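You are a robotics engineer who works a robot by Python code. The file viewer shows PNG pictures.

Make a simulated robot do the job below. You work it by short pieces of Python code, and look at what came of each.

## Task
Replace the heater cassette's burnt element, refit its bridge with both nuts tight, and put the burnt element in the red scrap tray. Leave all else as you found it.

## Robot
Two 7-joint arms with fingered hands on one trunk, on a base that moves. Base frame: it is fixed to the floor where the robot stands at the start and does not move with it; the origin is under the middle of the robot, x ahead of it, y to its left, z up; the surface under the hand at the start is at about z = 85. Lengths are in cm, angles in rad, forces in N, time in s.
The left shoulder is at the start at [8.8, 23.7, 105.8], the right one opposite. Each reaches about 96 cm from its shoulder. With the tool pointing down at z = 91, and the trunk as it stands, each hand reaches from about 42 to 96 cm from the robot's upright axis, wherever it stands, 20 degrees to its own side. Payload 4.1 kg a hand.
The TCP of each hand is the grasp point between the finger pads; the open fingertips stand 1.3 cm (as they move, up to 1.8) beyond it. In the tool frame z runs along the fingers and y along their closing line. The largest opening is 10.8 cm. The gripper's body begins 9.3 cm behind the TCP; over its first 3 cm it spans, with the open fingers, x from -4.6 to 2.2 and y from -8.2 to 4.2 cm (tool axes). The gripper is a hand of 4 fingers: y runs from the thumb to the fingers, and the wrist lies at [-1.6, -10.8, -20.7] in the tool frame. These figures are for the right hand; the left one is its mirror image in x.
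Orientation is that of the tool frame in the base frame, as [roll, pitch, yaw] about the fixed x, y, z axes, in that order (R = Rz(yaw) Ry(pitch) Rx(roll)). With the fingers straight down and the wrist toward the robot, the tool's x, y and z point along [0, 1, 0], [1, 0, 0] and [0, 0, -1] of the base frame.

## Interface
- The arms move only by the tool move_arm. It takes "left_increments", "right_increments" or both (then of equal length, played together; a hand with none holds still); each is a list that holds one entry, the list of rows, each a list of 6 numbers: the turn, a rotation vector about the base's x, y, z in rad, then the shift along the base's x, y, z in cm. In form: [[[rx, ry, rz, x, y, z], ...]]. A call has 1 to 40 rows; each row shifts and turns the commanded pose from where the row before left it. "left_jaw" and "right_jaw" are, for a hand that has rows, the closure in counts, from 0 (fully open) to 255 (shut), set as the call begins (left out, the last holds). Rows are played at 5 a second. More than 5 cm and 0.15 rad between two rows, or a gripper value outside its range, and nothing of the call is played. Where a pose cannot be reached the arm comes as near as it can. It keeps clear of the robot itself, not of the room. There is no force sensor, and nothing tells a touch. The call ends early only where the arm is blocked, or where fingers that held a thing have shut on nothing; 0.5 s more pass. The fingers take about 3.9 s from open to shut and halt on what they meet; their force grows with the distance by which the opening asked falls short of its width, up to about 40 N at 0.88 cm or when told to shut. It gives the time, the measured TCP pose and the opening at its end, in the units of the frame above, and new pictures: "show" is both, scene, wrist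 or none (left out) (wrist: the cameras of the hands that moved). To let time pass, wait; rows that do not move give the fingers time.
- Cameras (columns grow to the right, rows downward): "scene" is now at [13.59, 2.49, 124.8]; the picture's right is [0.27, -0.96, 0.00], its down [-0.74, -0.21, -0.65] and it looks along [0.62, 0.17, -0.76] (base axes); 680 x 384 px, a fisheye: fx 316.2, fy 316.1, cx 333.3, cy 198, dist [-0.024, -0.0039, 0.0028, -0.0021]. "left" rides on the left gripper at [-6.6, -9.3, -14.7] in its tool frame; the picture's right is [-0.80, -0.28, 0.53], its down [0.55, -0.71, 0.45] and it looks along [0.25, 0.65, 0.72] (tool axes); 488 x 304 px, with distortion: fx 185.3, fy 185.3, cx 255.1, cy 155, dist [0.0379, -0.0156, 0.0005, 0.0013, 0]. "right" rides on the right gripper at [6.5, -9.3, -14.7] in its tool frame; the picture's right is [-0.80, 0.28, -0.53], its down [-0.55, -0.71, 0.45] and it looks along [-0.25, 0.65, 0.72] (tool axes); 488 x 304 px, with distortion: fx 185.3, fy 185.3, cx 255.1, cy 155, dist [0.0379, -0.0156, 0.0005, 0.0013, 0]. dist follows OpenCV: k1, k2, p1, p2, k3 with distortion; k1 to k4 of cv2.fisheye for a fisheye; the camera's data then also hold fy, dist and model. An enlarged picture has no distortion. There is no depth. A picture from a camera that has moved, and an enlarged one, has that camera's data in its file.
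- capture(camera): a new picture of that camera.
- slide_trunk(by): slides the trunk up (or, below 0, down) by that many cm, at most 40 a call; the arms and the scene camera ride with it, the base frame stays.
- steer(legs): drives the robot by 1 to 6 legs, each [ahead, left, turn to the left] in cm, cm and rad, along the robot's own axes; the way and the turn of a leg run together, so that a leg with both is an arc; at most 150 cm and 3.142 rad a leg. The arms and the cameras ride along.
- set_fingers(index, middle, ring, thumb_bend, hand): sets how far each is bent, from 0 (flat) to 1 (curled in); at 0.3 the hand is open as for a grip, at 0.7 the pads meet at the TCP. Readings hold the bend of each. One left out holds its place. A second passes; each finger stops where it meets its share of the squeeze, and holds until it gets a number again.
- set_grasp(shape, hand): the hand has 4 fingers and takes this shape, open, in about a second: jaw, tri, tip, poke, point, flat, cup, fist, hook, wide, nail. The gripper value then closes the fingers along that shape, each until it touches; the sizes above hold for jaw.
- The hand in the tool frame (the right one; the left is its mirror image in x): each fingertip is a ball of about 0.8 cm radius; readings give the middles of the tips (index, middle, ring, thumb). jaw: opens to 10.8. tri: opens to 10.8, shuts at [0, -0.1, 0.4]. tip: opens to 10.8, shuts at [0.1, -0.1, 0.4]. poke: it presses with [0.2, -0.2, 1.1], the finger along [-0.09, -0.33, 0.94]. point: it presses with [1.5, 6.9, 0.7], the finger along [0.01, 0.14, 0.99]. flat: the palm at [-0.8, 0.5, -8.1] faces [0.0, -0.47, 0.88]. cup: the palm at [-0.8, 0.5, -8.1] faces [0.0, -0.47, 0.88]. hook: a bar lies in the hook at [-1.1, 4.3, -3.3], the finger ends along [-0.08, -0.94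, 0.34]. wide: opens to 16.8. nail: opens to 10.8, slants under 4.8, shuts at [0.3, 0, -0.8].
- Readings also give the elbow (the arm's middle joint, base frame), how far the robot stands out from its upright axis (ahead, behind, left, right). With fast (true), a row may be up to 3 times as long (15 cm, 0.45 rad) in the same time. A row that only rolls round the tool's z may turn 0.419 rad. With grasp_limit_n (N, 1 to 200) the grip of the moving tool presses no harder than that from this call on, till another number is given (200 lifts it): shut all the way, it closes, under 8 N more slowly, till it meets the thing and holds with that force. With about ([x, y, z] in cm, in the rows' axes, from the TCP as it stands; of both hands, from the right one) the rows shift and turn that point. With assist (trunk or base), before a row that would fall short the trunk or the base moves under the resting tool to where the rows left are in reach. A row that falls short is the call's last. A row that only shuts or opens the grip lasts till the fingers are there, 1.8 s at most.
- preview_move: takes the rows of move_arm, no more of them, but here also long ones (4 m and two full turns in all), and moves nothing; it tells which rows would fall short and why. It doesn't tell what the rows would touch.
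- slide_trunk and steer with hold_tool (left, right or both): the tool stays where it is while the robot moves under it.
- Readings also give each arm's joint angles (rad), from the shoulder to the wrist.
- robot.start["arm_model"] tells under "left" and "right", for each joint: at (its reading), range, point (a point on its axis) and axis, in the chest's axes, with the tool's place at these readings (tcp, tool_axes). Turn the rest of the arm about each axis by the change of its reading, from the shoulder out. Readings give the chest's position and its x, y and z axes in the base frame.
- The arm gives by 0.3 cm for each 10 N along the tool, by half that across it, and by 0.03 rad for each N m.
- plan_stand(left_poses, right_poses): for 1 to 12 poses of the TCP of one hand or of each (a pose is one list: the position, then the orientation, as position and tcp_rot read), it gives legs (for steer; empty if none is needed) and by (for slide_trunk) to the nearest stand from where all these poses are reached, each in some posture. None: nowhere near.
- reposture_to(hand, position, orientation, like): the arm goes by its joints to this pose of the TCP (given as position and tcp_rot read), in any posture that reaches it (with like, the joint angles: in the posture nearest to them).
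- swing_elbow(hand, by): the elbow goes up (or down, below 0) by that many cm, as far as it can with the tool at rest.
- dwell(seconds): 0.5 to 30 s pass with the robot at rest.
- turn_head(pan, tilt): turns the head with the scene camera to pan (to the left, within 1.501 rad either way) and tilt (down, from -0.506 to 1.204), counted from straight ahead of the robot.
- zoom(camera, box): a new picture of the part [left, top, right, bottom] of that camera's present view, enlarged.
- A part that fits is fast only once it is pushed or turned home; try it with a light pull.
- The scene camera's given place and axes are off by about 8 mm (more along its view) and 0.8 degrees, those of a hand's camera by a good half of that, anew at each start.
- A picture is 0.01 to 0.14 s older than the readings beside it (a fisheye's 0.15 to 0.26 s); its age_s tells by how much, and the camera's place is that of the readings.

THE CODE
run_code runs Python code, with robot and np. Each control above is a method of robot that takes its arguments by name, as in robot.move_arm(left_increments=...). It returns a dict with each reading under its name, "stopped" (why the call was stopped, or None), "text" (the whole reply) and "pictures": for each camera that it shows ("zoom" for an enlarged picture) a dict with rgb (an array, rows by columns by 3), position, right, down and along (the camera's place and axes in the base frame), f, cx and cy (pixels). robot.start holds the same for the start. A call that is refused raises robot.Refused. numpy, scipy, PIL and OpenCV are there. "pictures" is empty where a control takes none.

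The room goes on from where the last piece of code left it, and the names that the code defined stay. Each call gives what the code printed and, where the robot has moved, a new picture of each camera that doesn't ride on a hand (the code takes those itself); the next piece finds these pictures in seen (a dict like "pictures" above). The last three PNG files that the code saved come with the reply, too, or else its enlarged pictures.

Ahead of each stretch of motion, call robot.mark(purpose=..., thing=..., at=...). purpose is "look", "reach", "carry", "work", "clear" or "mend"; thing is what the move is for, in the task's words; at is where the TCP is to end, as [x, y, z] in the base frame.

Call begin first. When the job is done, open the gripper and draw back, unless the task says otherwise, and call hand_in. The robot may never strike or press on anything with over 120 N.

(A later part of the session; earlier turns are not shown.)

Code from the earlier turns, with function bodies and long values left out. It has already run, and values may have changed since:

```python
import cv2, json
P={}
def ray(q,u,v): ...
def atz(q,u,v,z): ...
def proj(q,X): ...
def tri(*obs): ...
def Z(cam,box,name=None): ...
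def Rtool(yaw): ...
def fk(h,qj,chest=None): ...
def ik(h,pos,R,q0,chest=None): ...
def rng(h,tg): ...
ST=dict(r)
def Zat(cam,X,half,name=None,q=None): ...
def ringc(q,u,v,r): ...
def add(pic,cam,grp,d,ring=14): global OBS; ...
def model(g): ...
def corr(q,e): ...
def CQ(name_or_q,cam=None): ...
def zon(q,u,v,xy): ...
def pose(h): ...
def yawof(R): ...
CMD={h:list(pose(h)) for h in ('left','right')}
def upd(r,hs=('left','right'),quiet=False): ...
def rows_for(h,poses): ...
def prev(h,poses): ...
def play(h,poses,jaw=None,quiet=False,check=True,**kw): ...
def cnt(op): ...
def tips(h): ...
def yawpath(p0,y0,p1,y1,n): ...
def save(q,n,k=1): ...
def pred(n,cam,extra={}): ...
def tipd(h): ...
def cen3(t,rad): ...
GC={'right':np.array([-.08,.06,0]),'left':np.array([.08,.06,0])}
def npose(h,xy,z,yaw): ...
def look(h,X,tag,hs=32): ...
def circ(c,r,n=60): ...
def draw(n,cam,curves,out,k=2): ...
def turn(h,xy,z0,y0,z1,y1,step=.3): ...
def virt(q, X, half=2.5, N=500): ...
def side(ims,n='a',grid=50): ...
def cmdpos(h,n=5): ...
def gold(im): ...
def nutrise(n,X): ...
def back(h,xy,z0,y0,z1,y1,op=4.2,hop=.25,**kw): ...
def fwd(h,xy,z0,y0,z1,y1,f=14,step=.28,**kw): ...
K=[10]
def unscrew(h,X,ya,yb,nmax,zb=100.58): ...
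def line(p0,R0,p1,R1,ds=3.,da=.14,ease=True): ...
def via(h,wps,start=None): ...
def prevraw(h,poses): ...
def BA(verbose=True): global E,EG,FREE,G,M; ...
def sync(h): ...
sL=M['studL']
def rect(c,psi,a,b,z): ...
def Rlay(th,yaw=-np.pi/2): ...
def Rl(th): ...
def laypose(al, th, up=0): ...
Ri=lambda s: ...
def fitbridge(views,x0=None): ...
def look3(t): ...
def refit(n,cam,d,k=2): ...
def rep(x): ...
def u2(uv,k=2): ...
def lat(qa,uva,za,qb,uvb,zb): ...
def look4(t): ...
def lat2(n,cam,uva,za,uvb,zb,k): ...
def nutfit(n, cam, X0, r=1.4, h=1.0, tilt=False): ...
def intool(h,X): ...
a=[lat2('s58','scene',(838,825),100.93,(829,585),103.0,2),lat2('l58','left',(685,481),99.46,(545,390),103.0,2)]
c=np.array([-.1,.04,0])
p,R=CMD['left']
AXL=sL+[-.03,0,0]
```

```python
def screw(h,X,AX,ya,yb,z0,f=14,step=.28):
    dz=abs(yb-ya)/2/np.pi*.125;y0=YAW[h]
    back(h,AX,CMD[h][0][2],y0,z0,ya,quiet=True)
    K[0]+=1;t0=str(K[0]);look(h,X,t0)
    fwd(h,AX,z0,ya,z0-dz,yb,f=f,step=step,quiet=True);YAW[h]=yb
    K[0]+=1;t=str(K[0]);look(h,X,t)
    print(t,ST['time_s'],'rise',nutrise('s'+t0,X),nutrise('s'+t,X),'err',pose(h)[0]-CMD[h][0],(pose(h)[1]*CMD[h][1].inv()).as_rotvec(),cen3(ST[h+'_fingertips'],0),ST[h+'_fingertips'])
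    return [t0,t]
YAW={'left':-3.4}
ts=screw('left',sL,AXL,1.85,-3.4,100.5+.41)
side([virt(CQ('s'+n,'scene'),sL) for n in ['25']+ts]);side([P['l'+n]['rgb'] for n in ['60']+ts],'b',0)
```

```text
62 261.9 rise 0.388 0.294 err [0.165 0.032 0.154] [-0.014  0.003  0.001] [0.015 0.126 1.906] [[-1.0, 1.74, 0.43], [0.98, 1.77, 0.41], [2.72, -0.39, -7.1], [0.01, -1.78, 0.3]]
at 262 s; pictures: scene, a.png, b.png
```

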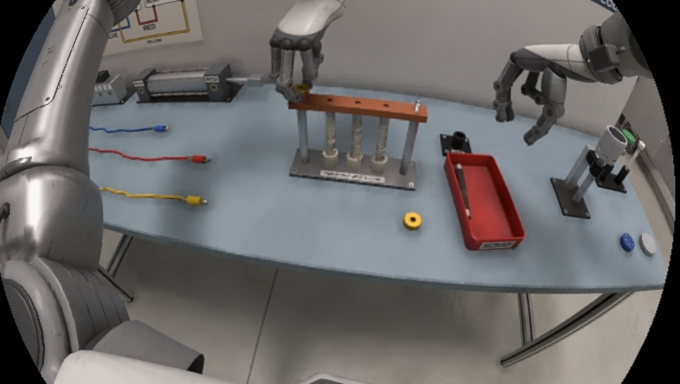

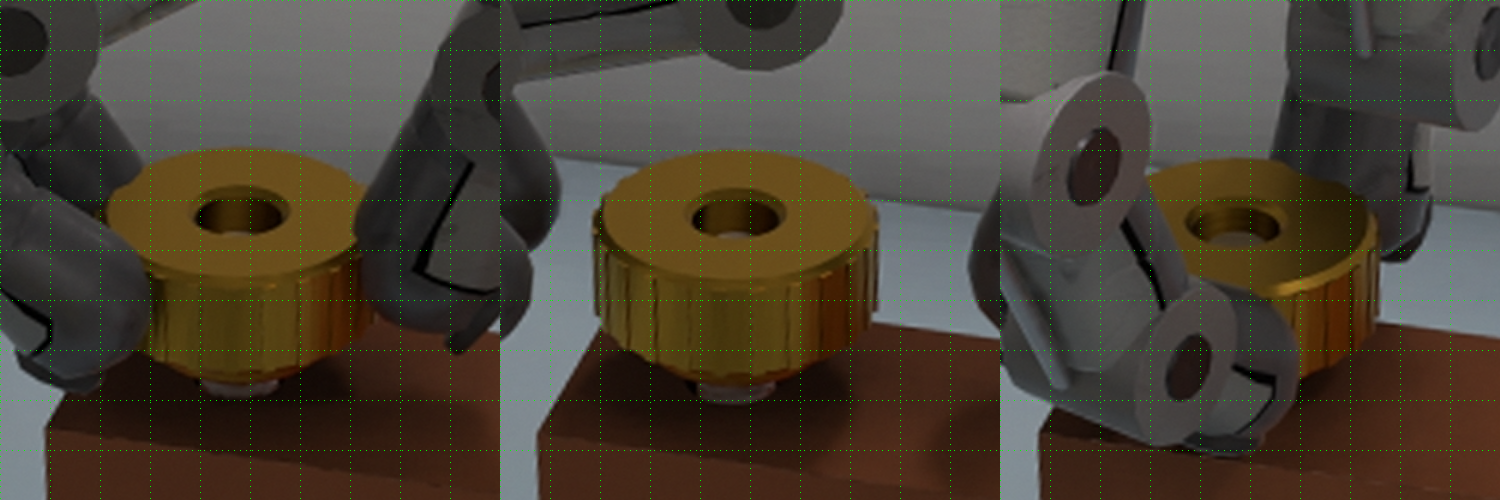

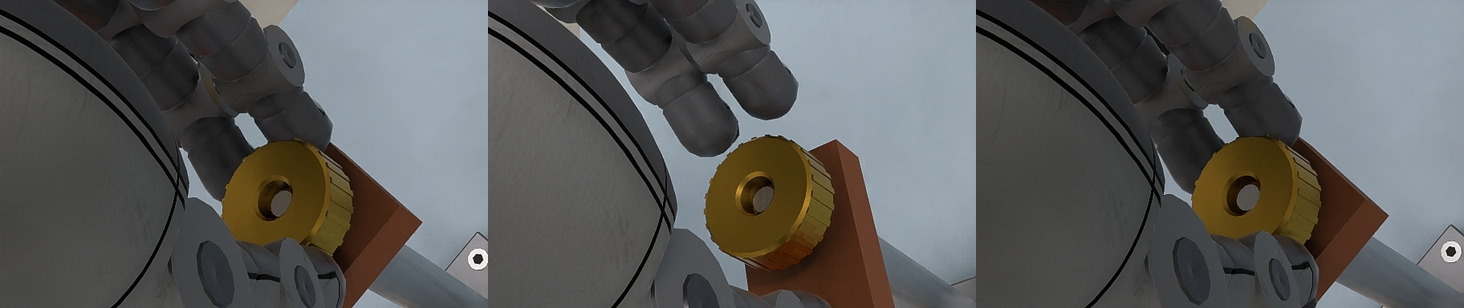

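```python
ts=[]
for rs in (.32,.215,.11):
    ts+=screw('left',sL,AXL,1.85,-3.4,100.5+rs)
side([virt(CQ('s'+n,'scene'),sL) for n in ['21']+ts[-2:]]);side([P['l'+n]['rgb'] for n in ['21']+ts[-2:]],'b',0)
```

```text
64 272.9 rise 0.272 0.18 err [ 0.075  0.042 -0.076] [-0.011  0.006  0.001] [0.083 0.028 1.928] [[-0.99, 1.63, 0.56], [0.93, 1.76, 0.39], [2.76, -0.39, -7.08], [0.07, -1.9, 0.29]]
66 283.9 rise 0.169 0.078 err [ 0.225  0.052 -0.061] [-0.008  0.005  0.006] [0.003 0.106 1.908] [[-0.93, 1.77, 0.52], [1.02, 1.72, 0.25], [2.69, -0.52, -7.06], [0.08, -1.8, 0.28]]
STOPPED stopped in row 16 (left hand): the held thing left the tool; the commanded pose is now the measured one time_s: 293.9
left_position: [43.33, 29.0, 100.79]
left_tcp_rot: [3.138, -0.061, -0.217]
left_opening: 1.11
left_shape: tri
left_bend: [0.6, 0.72, 1.0, 0.66]
left_fingertips: [[-0.92, 1.76, 0.57], [0.96, 0.59, -0.03], [2.76, -0.45, -7.05], [-0.11, -1.14, 0.24]]
left_joint angles: [2.011, 1.347, -1.684, 1.946, 2.564, -1.063, -1.04]
left_elbow: [18.96, 60.46, 125.5]
right_position: [38.99, -2.22, 103.54]
right_tcp_rot: [3.136, 0.0, 2.167]
right_opening: 3.33
right_shape: tri
right_bend: [0.57, 0.58, 0.95, 0.57]
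right_fingertips: [[0.84, 2.43, 0.42], [-0.89, 2.36, 0.38], [-2.63, -0.7, -5.95], [-0.27, -2.48, 0.3]]
right_joint angles: [2.286, 1.337, -1.913, 2.093, -1.309, 0.806, -2.574]
right_elbow: [15.74, -38.72, 130.1]
left joints allow a turn about the tool's z of: [2.618, -4.189]
trunk travel left (down, up): [-55.5, 38.5]
robot x, y, heading: [-10.4, 10.32, -0.002]
stands out: [61.3, 28.9, 58.7, 56.9]
chest position: [-9.63, 10.14, 104.88]
chest axes: [[1.0, -0.0013, -0.004], [0.0013, 1.0, -0.0002], [0.004, 0.0002, 1.0]]
head pan, tilt: [0.272, 0.866]
stopped in row 16 (left hand): the held thing left the tool; the commanded pose is now the measured one
Traceback (most recent call last):
  File "code75", line 4, in <module>
    ts+=screw('left',sL,AXL,1.85,-3.4,100.5+rs)
        ~~~~~^^^^^^^^^^^^^^^^^^^^^^^^^^^^^^^^^^
  File "code74", line 6, in screw
    fwd(h,AX,z0,ya,z0-dz,yb,f=f,step=step,quiet=True);YAW[h]=yb
    ~~~^^^^^^^^^^^^^^^^^^^^^^^^^^^^^^^^^^^^^^^^^^^^^^
  File "code22", line 16, in fwd
    return play(h,[tuple(CMD[h])]+turn(h,xy,z0,y0,z1,y1,step),jaw=255,grasp_limit_n=f,**kw)
  File "code10", line 38, in play
    if r.get('stopped'):raise RuntimeError('stopped')
                        ^^^^^^^^^^^^^^^^^^^^^^^^^^^^^
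RuntimeError: stopped
at 294 s; pictures: scene, 588_zoom.png, 592_zoom.png, 593_zoom.png
```

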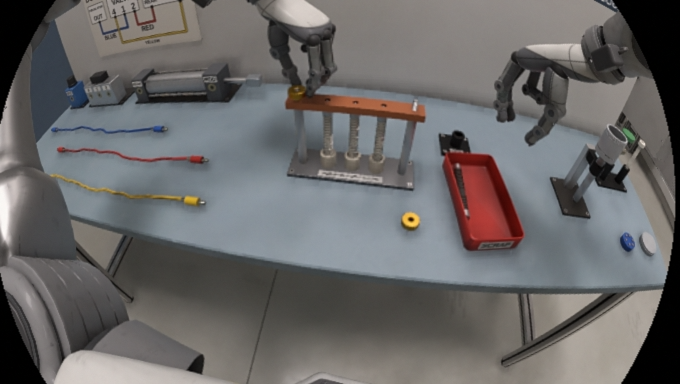

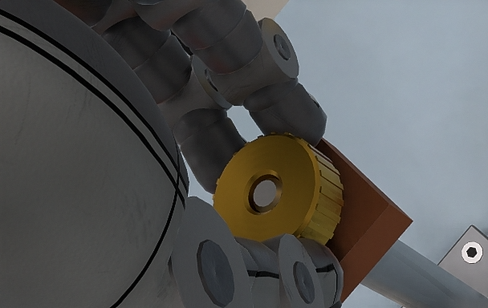

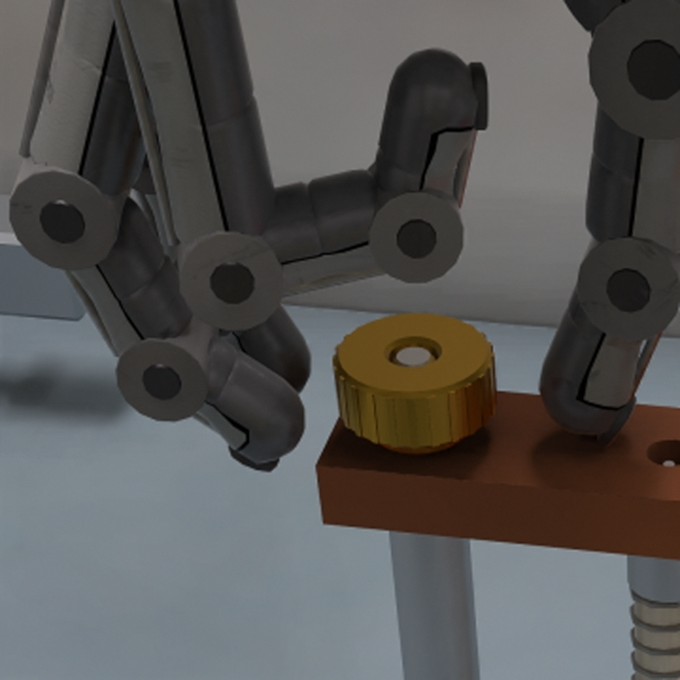

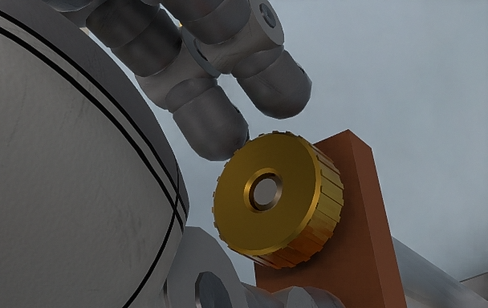

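```python
CMD['left']=list(pose('left'));sync('left')
look('left',sL,'68',40);K[0]=68;print(nutrise('s67',sL),nutrise('s68',sL),tips('left')-sL,yawof(pose('left')[1]))
save(P['s68'],'a',2);save(P['l68'],'b',2);save(Zat('right',sL,30,'r68'),'c',2)
```

```text
sync left [-0.187 -0.091 -0.081]
0.077 -0.037 [[ 0.408 -1.582 -0.758]
 [ 2.457 -0.833 -0.048]
 [ 4.023 -0.088  7.064]
 [ 1.803  1.081 -0.389]] [ 0.061 -0.004 -1.788]
at 294 s; pictures: scene, a.png, b.png, c.png
```

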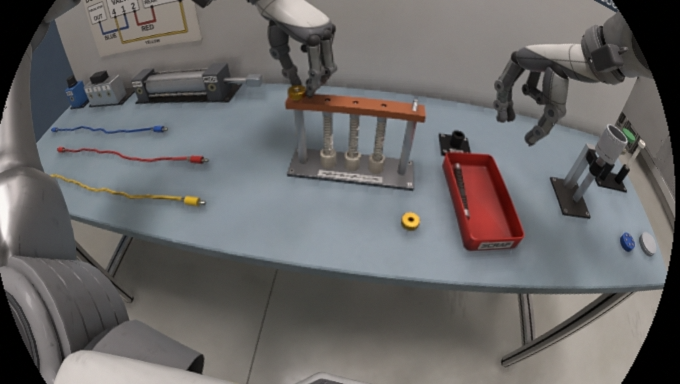

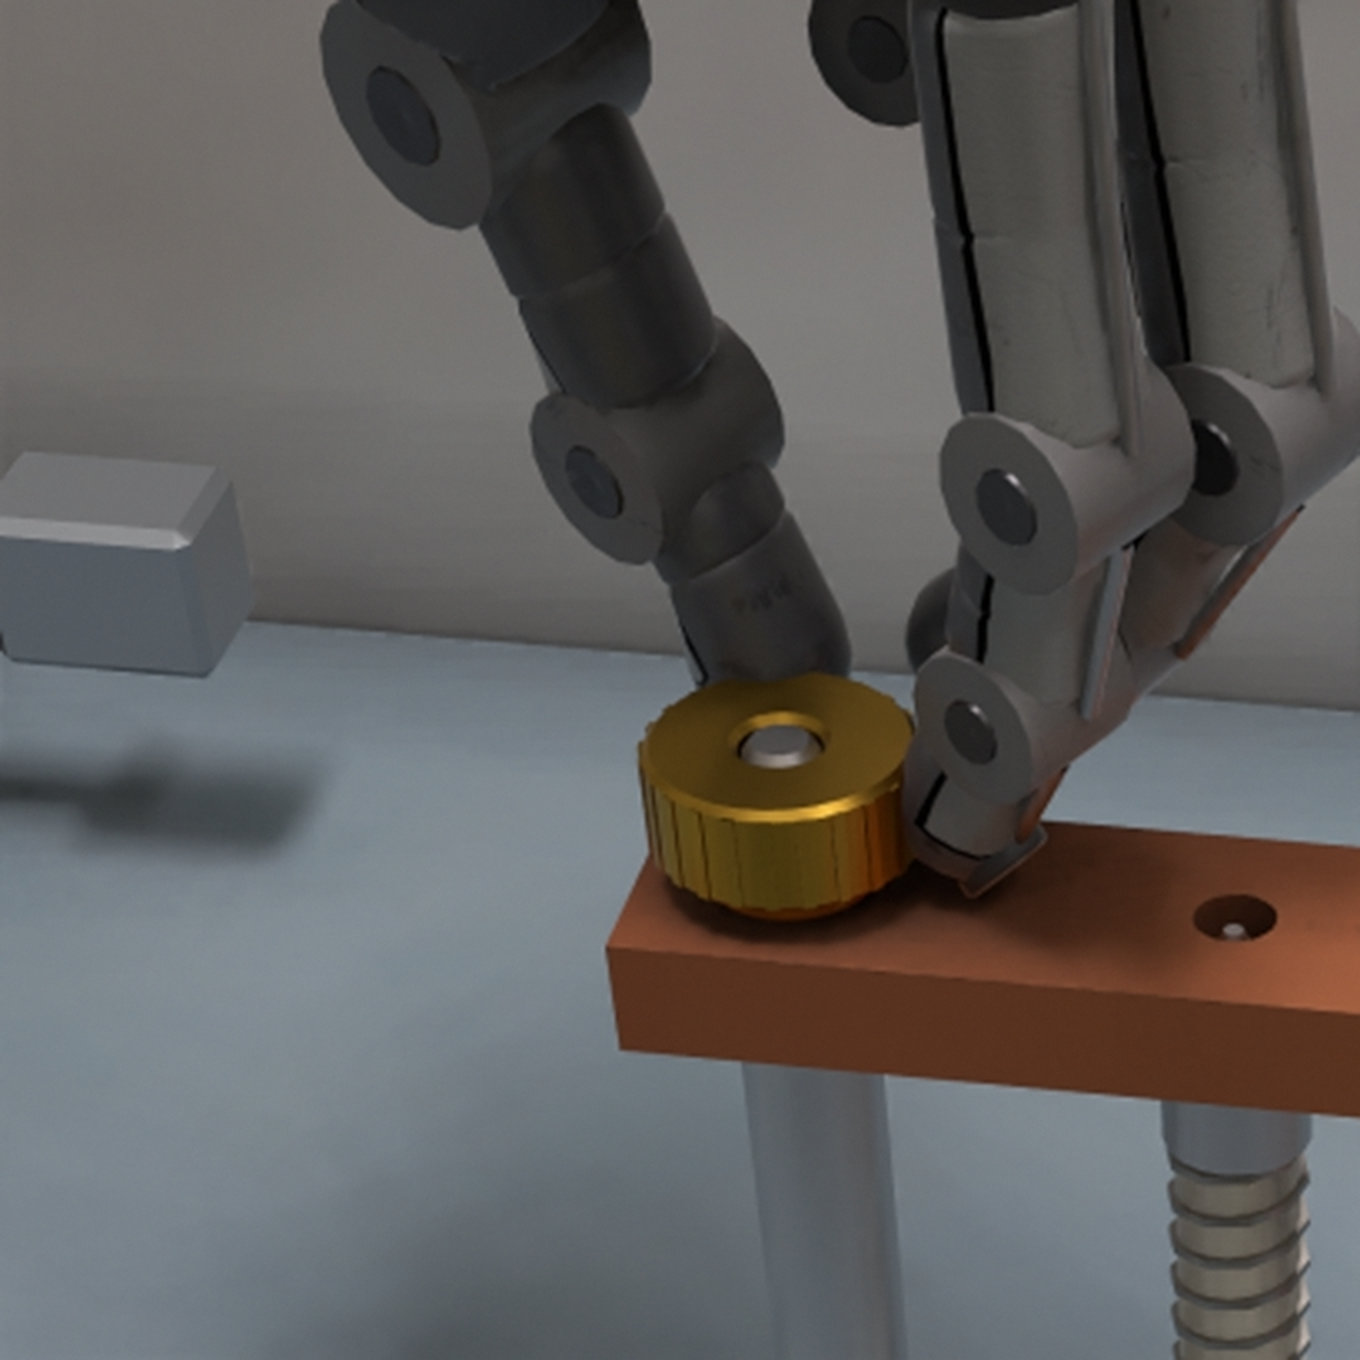

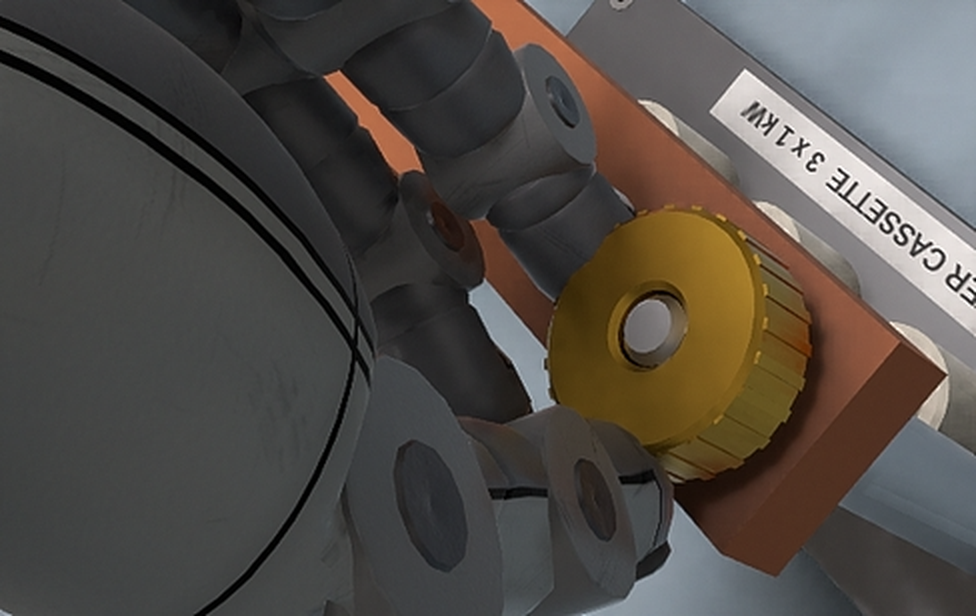

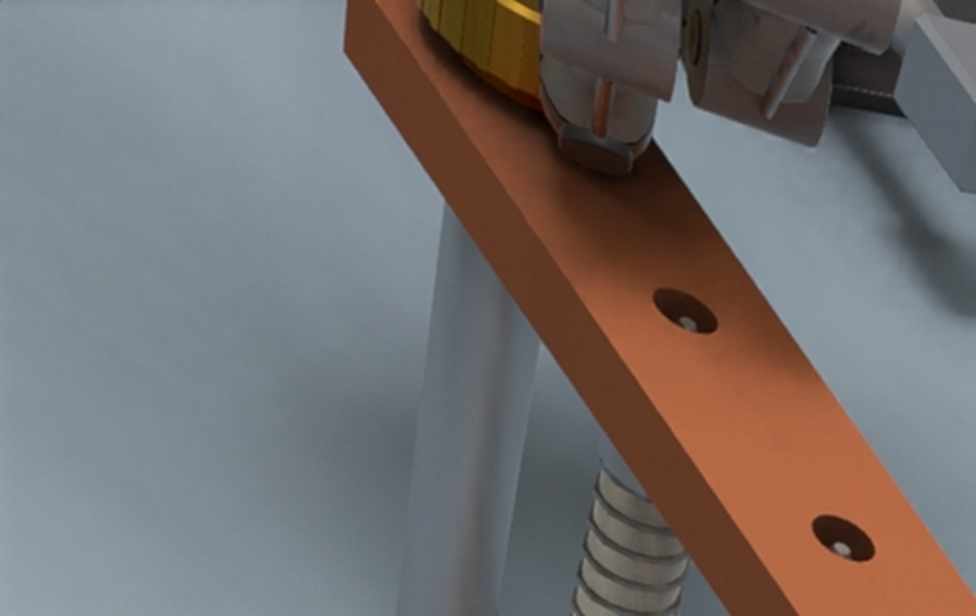

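```python
p,R=CMD['left'];g=npose('left',AXL,100.65,-1.79)
robot.mark(purpose='mend',thing='left bridge nut',at=[float(x) for x in g[0]])
play('left',[(p,R)]+via('left',[(g[0],g[1],.5)]),jaw=cnt(4.3))
sync('left')
look('left',sL,'69');K[0]=69
side([virt(CQ('s'+n,'scene'),sL,1.6,640) for n in ['21','68']],grid=0);side([P['l'+n]['rgb'] for n in ['21','69']],'b',0)
def topview(n,cam,X,half=1.7,N=600):
    q=CQ(n,cam);g=(np.arange(N)-(N-1)/2)/N*2*half;U,V=np.meshgrid(g,g)
    Pt=np.array(X)+U[...,None]*np.array([0,-1,0])+V[...,None]*np.array([-1,0,0])
    uv=proj(q,Pt.reshape(-1,3)).reshape(N,N,2).astype(np.float32)
    return cv2.remap(q['rgb'],uv[...,0],uv[...,1],cv2.INTER_CUBIC)
side([topview('l'+n,'left',sL,2) for n in ['21','68','69']],'c',0)
```

```text
t 296.4 left [ 41.54  29.09 100.71] err [-0.012  0.017  0.06 ] rot [-0.006 -0.001 -1.791] rerr [ 0.001  0.006 -0.001] open 4.35 
   tips [[-0.89, 3.03, 0.39], [0.89, 2.94, 0.37], [2.67, -0.84, -5.97], [0.18, -2.91, 0.29]] q [2.014, 1.353, -1.679, 1.958, 2.594, -1.112, -1.002] elbow [19.09, 60.67, 125.82]
sync left [-0.019 -0.04  -0.026]
at 296 s; pictures: scene, a.png, b.png, c.png
```

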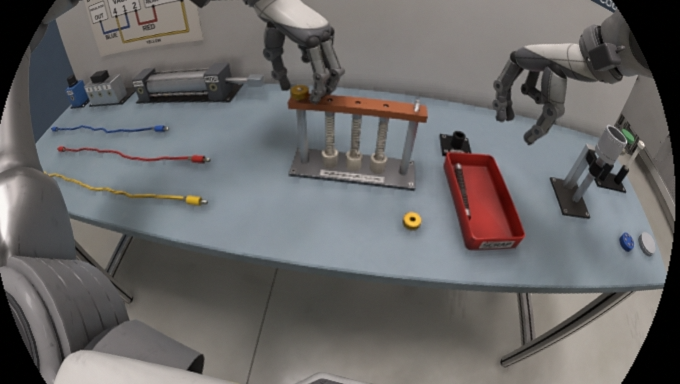

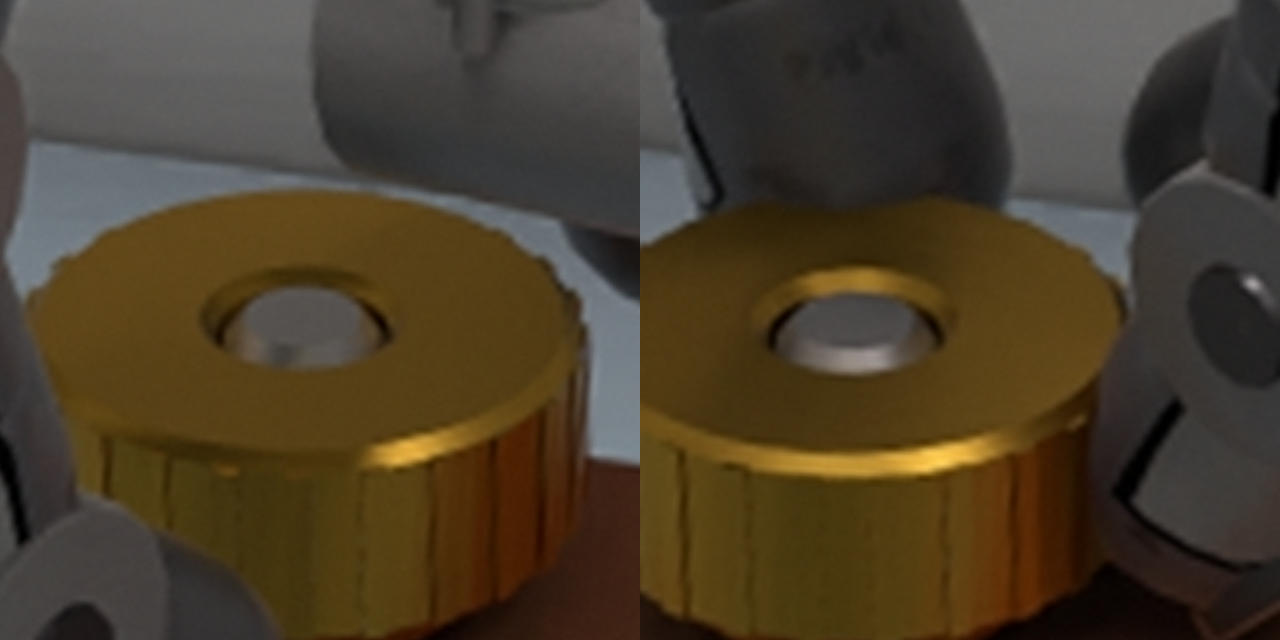

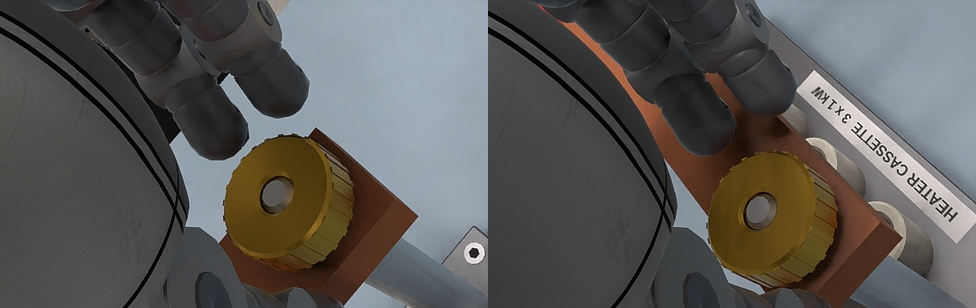

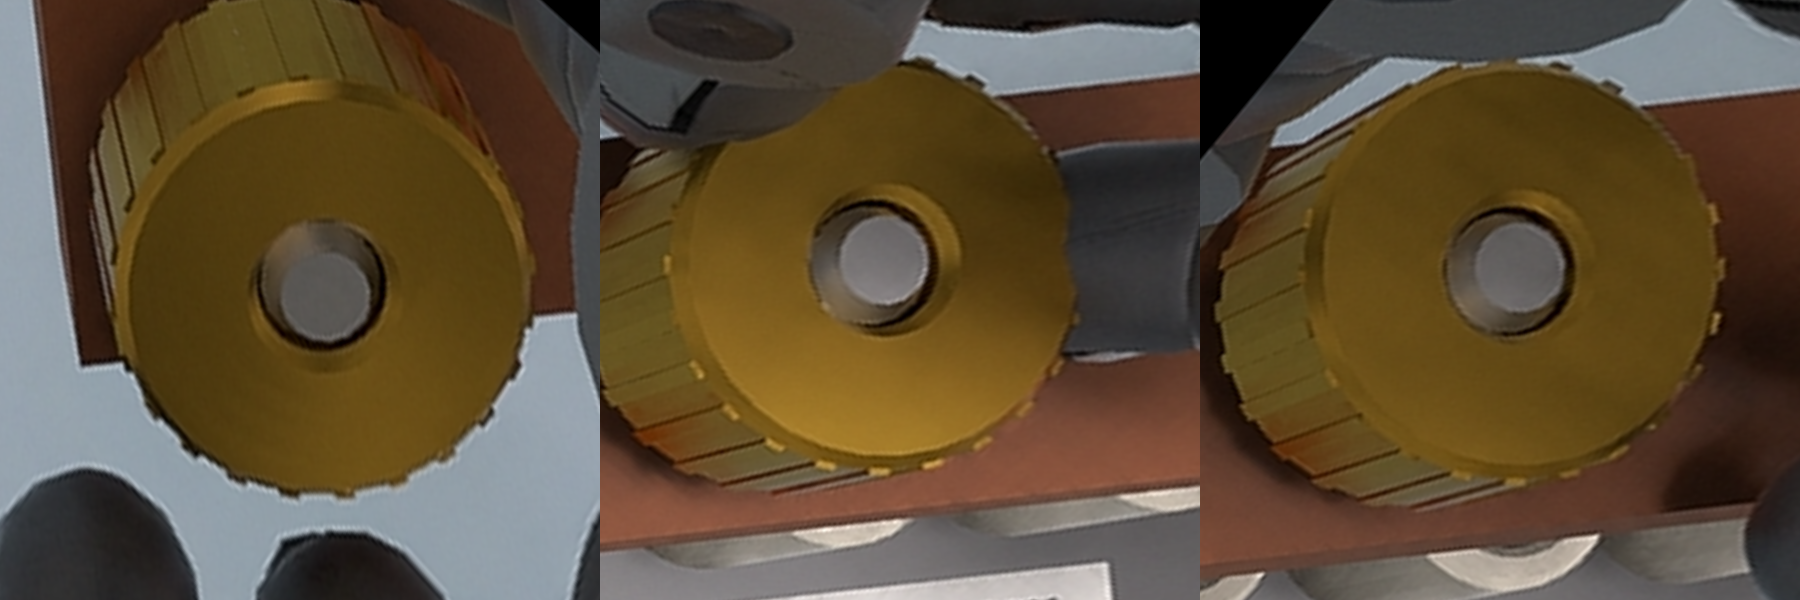

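```python
X=atz(CQ('l69','left'),272,211,sL[2]);d=X-pose('left')[0];print(d,intool('left',X))
p,R=CMD['left'];AX2=p+.75*np.r_[d[:2],0];print(AX2-sL)
GC['left']=np.array([.03,0,0])
robot.mark(purpose='work',thing='left bridge nut',at=[float(AX2[0]),float(AX2[1]),100.6])
play('left',[npose('left',AX2,100.58,-1.79)]*7,jaw=255,grasp_limit_n=32);look('left',sL,'70')
play('left',[npose('left',AX2,100.58,-1.79-a) for a in (.06,.12)]);look('left',sL,'71');K[0]=71
side([topview('l'+n,'left',sL,2) for n in ['69','70','71']],'c',0);side([virt(CQ('s'+n,'scene'),sL,2,600) for n in ['69','70','71']],grid=0)
```

```text
[ 0.325 -0.087  0.219] [ 0.335  0.014 -0.221]
[ 0.098 -0.084 -0.305]
t 298.3 left [ 41.66  29.09 100.59] err [-0.088  0.116  0.01 ] rot [-0.008  0.001 -1.791] rerr [ 0.002  0.008 -0.001] open 2.06 
   tips [[-1.01, 1.48, 0.46], [1.01, 1.43, 0.28], [2.67, -0.8, -6.25], [0.17, -2.11, 0.32]] q [2.011, 1.346, -1.679, 1.953, 2.592, -1.112, -1.004] elbow [19.01, 60.33, 125.89]
t 299.2 left [ 41.65  29.14 100.59] err [-0.099  0.162  0.01 ] rot [-0.008 -0.001 -1.914] rerr [ 0.002  0.008 -0.004] open 1.75 
   tips [[-0.86, 1.53, 0.37], [1.13, 1.41, 0.26], [2.68, -0.62, -6.95], [0.08, -2.0, 0.17]] q [1.976, 1.318, -1.637, 1.909, 2.62, -1.196, -1.11] elbow [19.97, 60.07, 124.87]
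at 299 s; pictures: scene, c.png, a.png
```

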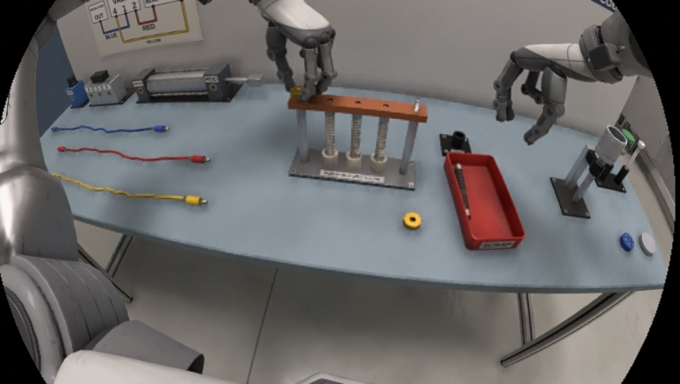

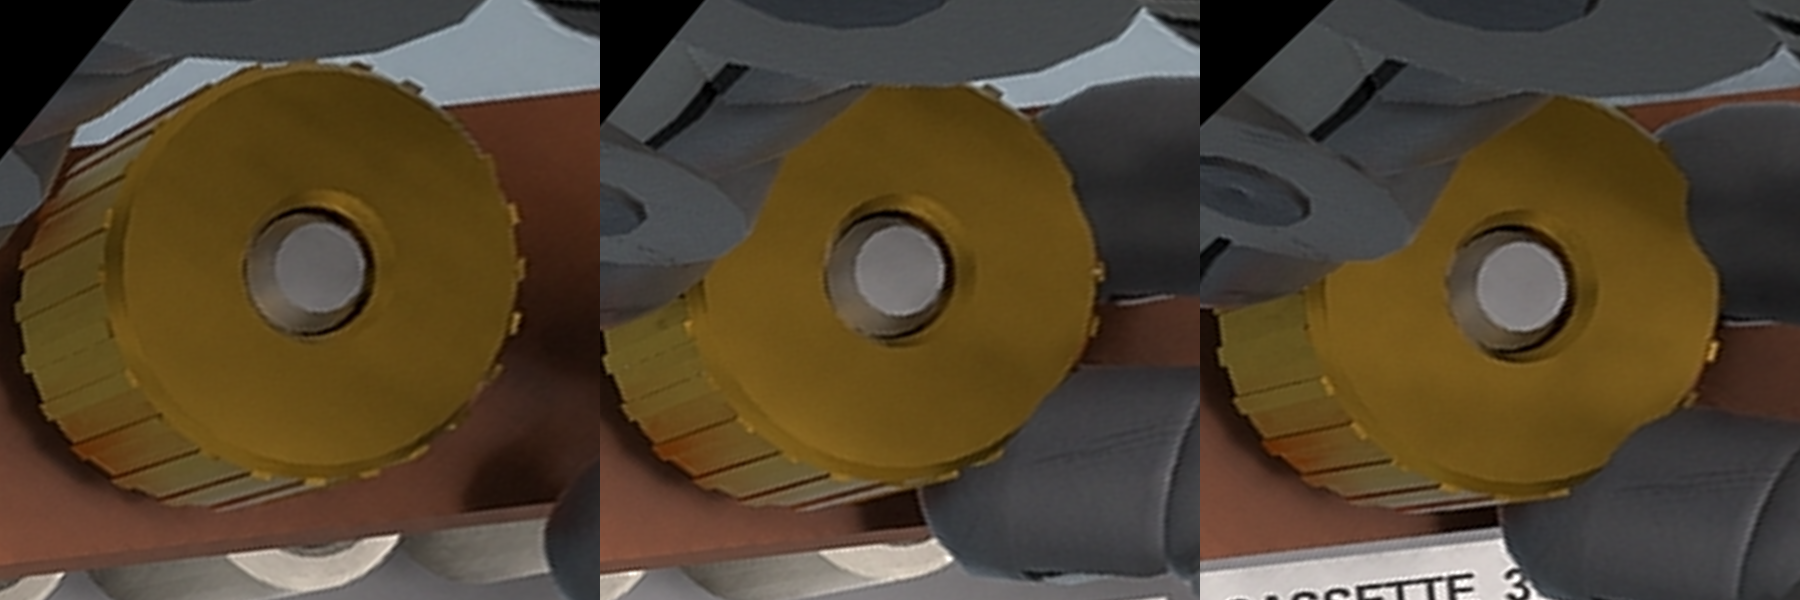

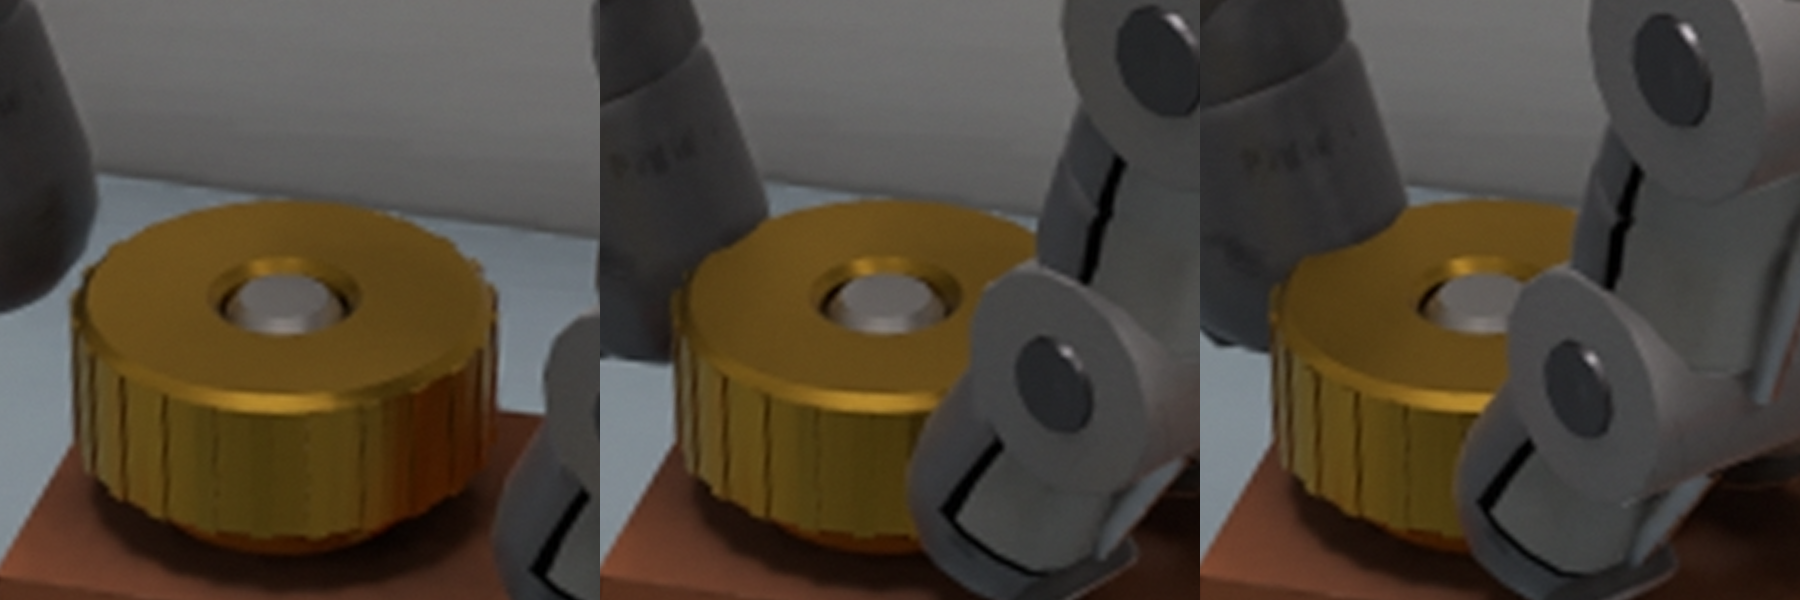

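```python
play('left',[npose('left',AX2,100.53,-1.91-a) for a in (.075,.15)]);look('left',sL,'72')
play('left',[npose('left',AX2,100.5,-2.06-a) for a in (.075,.15)]);look('left',sL,'73');K[0]=73
side([topview('l'+n,'left',sL,2) for n in ['71','72','73']],'c',0);side([virt(CQ('s'+n,'scene'),sL,2,600) for n in ['71','72','73']],grid=0)
```

```text
t 300.1 left [ 41.7   29.06 100.66] err [-0.051  0.078  0.13 ] rot [-0.01  -0.004 -2.058] rerr [0.002 0.011 0.002] open 1.75 
   tips [[-1.02, 1.42, 0.41], [1.13, 1.41, 0.26], [2.82, -0.37, -7.15], [0.08, -2.0, 0.17]] q [1.96, 1.278, -1.623, 1.855, 2.653, -1.288, -1.239] elbow [21.46, 58.76, 125.26]
t 301.0 left [ 41.62  29.18 100.64] err [-0.133  0.194  0.14 ] rot [-0.006 -0.003 -2.208] rerr [0.001 0.006 0.002] open 1.8 
   tips [[-0.72, 1.46, 0.44], [1.13, 1.41, 0.26], [2.82, -0.37, -7.15], [0.08, -2.0, 0.17]] q [1.93, 1.239, -1.581, 1.813, 2.66, -1.389, -1.349] elbow [22.42, 58.17, 124.63]
at 301 s; pictures: scene, c.png, a.png
```

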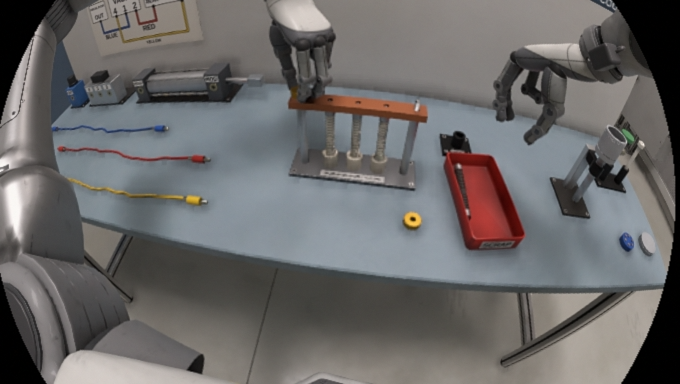

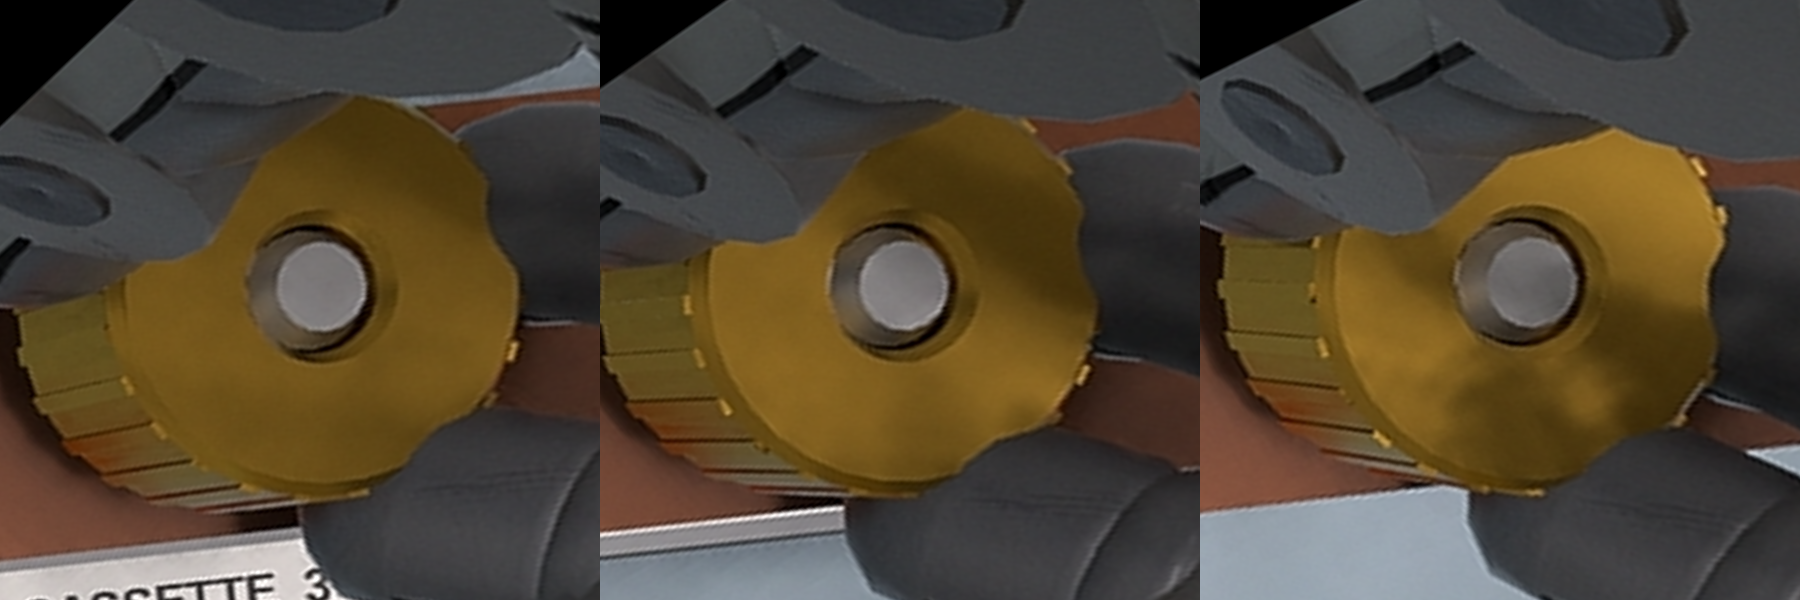

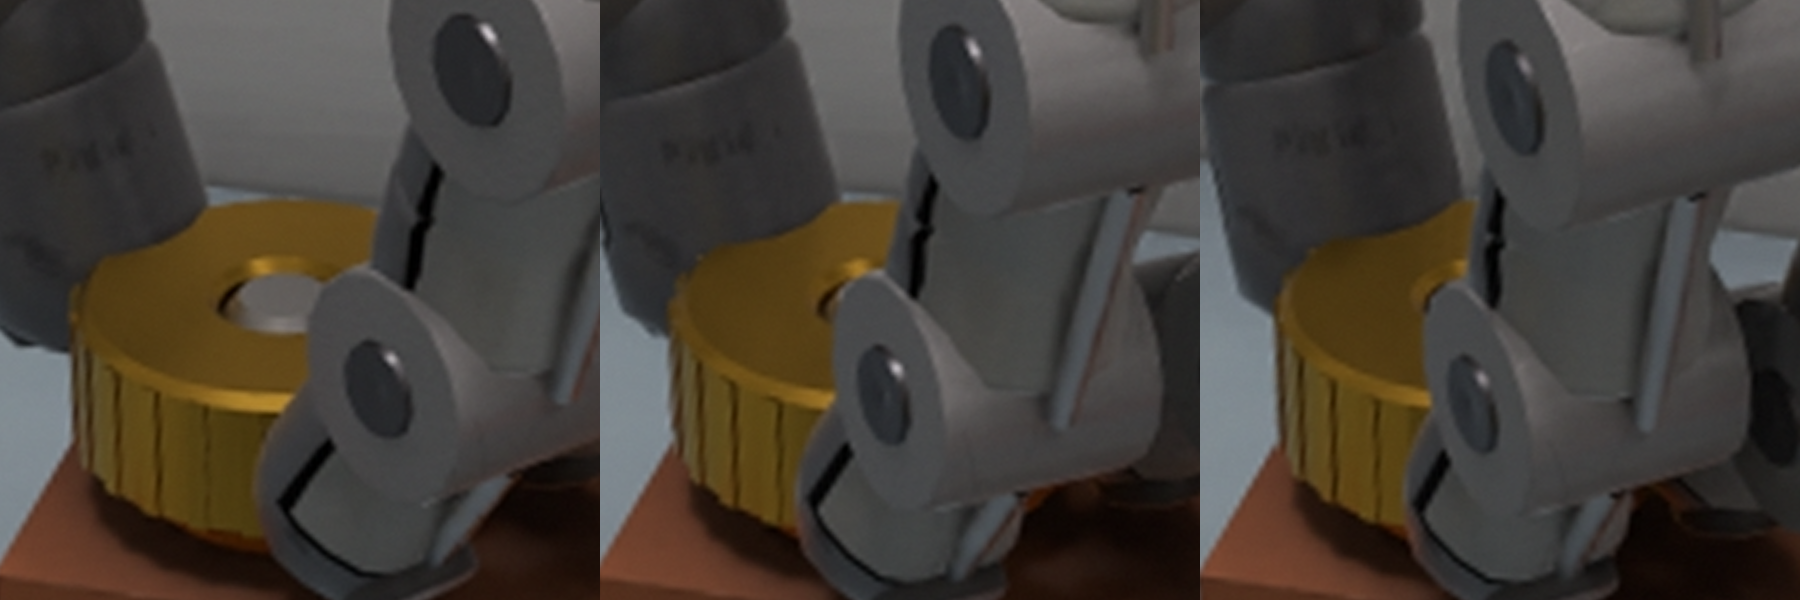

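```python
play('left',[npose('left',AX2,100.48,-2.21-a) for a in (.075,.15)]);look('left',sL,'74');K[0]=74
side([topview('l'+n,'left',sL,2) for n in ['72','73','74']],'c',0);side([virt(CQ('s'+n,'scene'),sL,2,600) for n in ['72','73','74']],grid=0)
```

```text
t 302.0 left [ 41.66  29.19 100.63] err [-0.096  0.201  0.15 ] rot [-0.004 -0.002 -2.364] rerr [ 0.002  0.004 -0.004] open 1.81 
   tips [[-0.66, 1.6, 0.4], [0.95, 1.51, 0.38], [2.82, -0.37, -7.15], [0.12, -1.92, 0.13]] q [1.92, 1.196, -1.567, 1.77, 2.669, -1.482, -1.47] elbow [24.19, 57.05, 124.39]
at 302 s; pictures: scene, c.png, a.png
```

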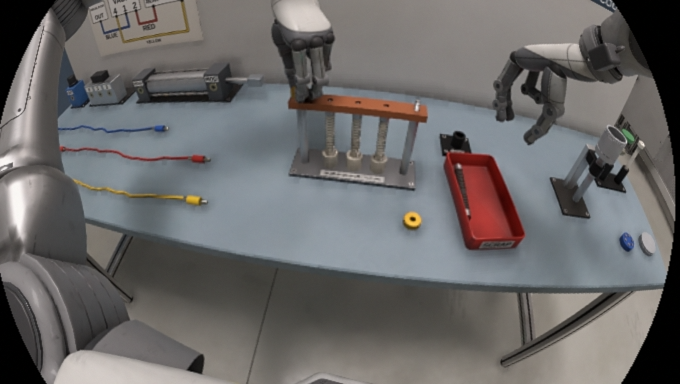

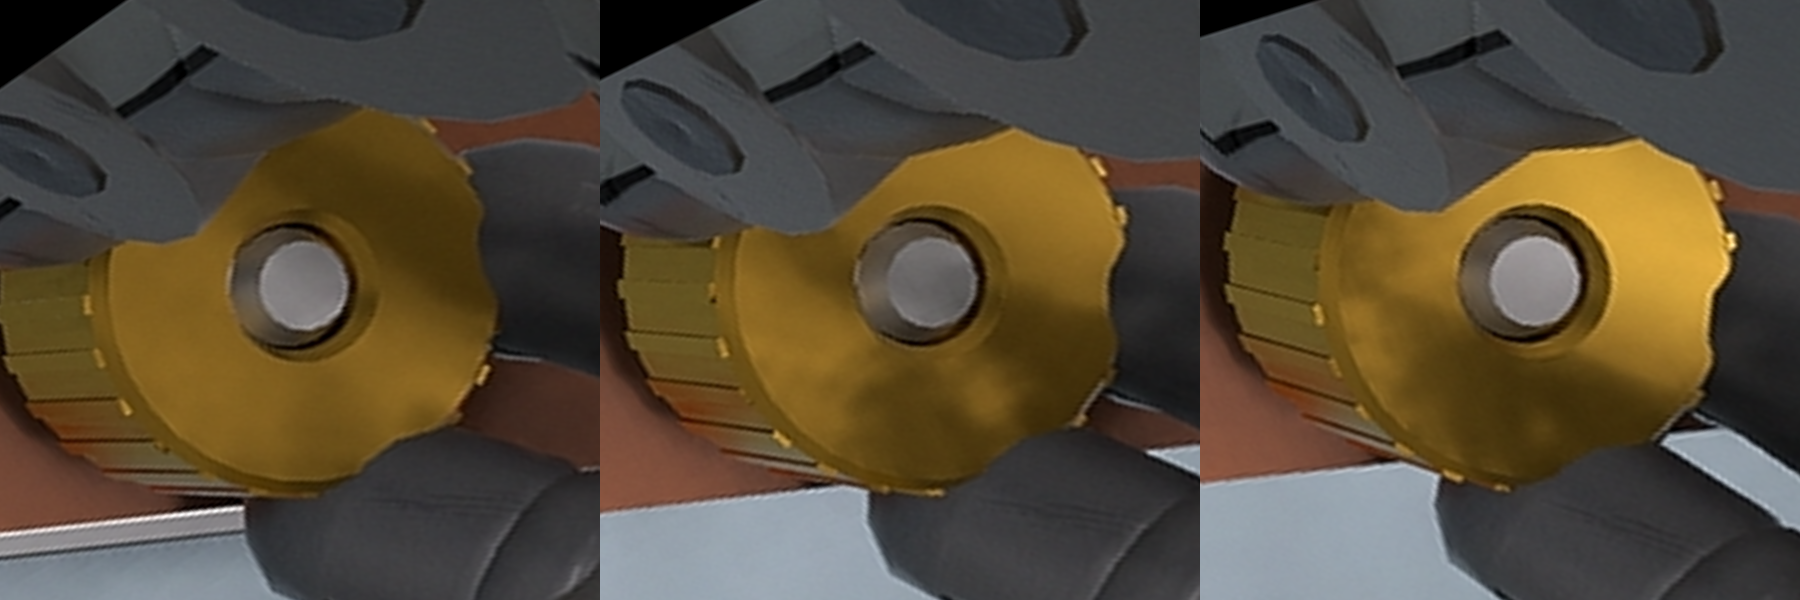

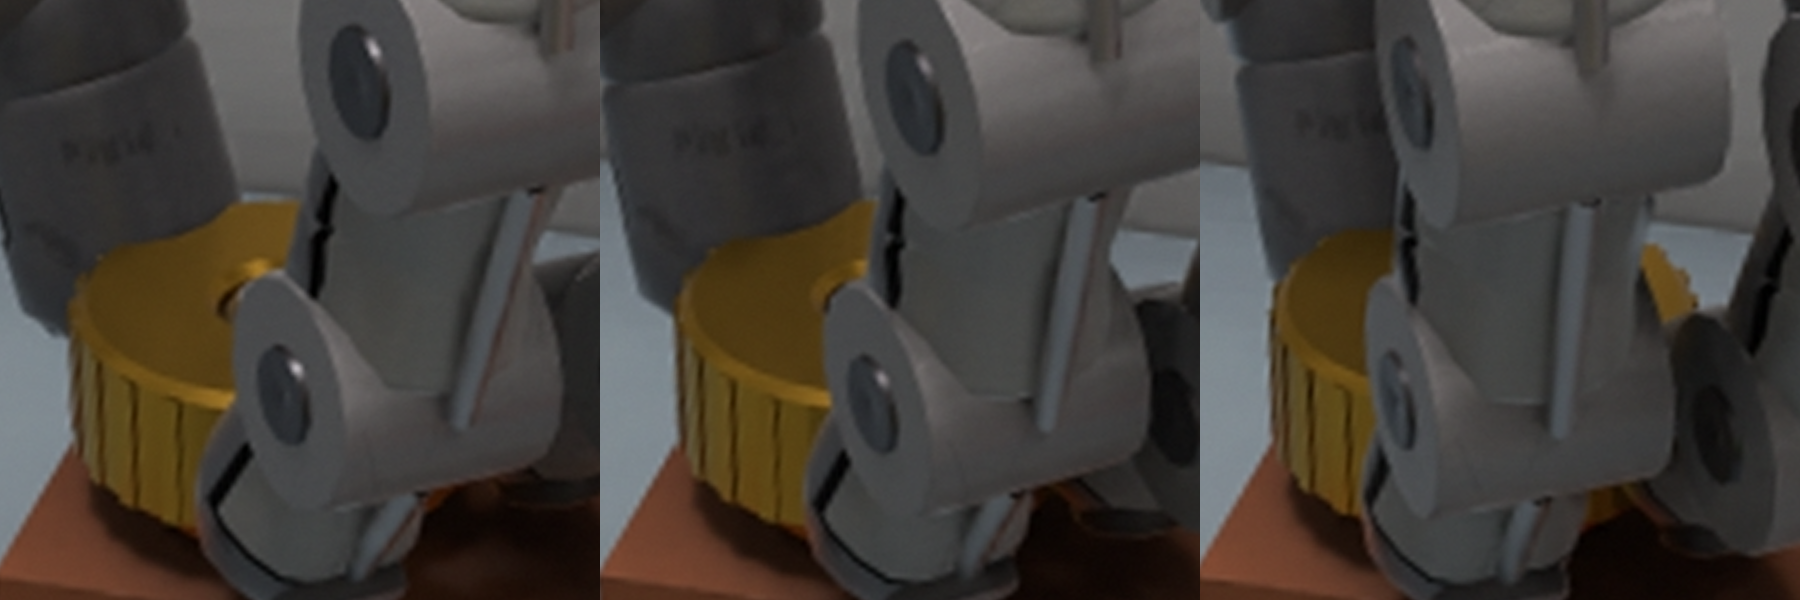

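```python
YAW['left']=-2.36
def nip(h,X,AX,z,n,da=.12):
    ts=[str(K[0])]
    for i in range(n):
        play(h,[npose(h,AX,z,YAW[h]-da)]);YAW[h]-=da;K[0]+=1;look(h,X,str(K[0]));ts.append(str(K[0]))
    side([topview(h[0]+t,h,X,1.8,480) for t in ts],'c',0);side([virt(CQ('s'+t,'scene'),X,2,480) for t in ts],grid=0)
nip('left',sL,AX2,100.48,3)
```

```text
t 302.7 left [ 41.65  29.15 100.64] err [-0.109  0.158  0.16 ] rot [-0.012 -0.005 -2.486] rerr [ 0.007  0.011 -0.006] open 1.8 
   tips [[-0.66, 1.6, 0.4], [0.82, 1.49, 0.43], [2.82, -0.37, -7.15], [0.09, -2.03, 0.2]] q [1.902, 1.161, -1.541, 1.74, 2.665, -1.562, -1.546] elbow [24.99, 56.18, 124.21]
t 303.4 left [ 41.64  29.17 100.61] err [-0.122  0.176  0.13 ] rot [-0.009 -0.005 -2.597] rerr [0.005 0.009 0.003] open 1.81 
   tips [[-0.66, 1.6, 0.4], [0.96, 1.52, 0.38], [2.82, -0.37, -7.15], [0.09, -2.03, 0.2]] q [1.887, 1.134, -1.515, 1.723, 2.656, -1.627, -1.62] elbow [25.79, 55.39, 123.65]
t 304.1 left [ 41.64  29.18 100.61] err [-0.125  0.185  0.13 ] rot [-0.005  0.001 -2.721] rerr [ 0.005  0.002 -0.001] open 1.81 
   tips [[-0.66, 1.6, 0.4], [0.96, 1.52, 0.38], [2.82, -0.37, -7.15], [0.09, -2.03, 0.2]] q [1.894, 1.105, -1.518, 1.71, 2.648, -1.684, -1.714] elbow [26.51, 54.49, 124.09]
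at 304 s; pictures: scene, c.png, a.png
```

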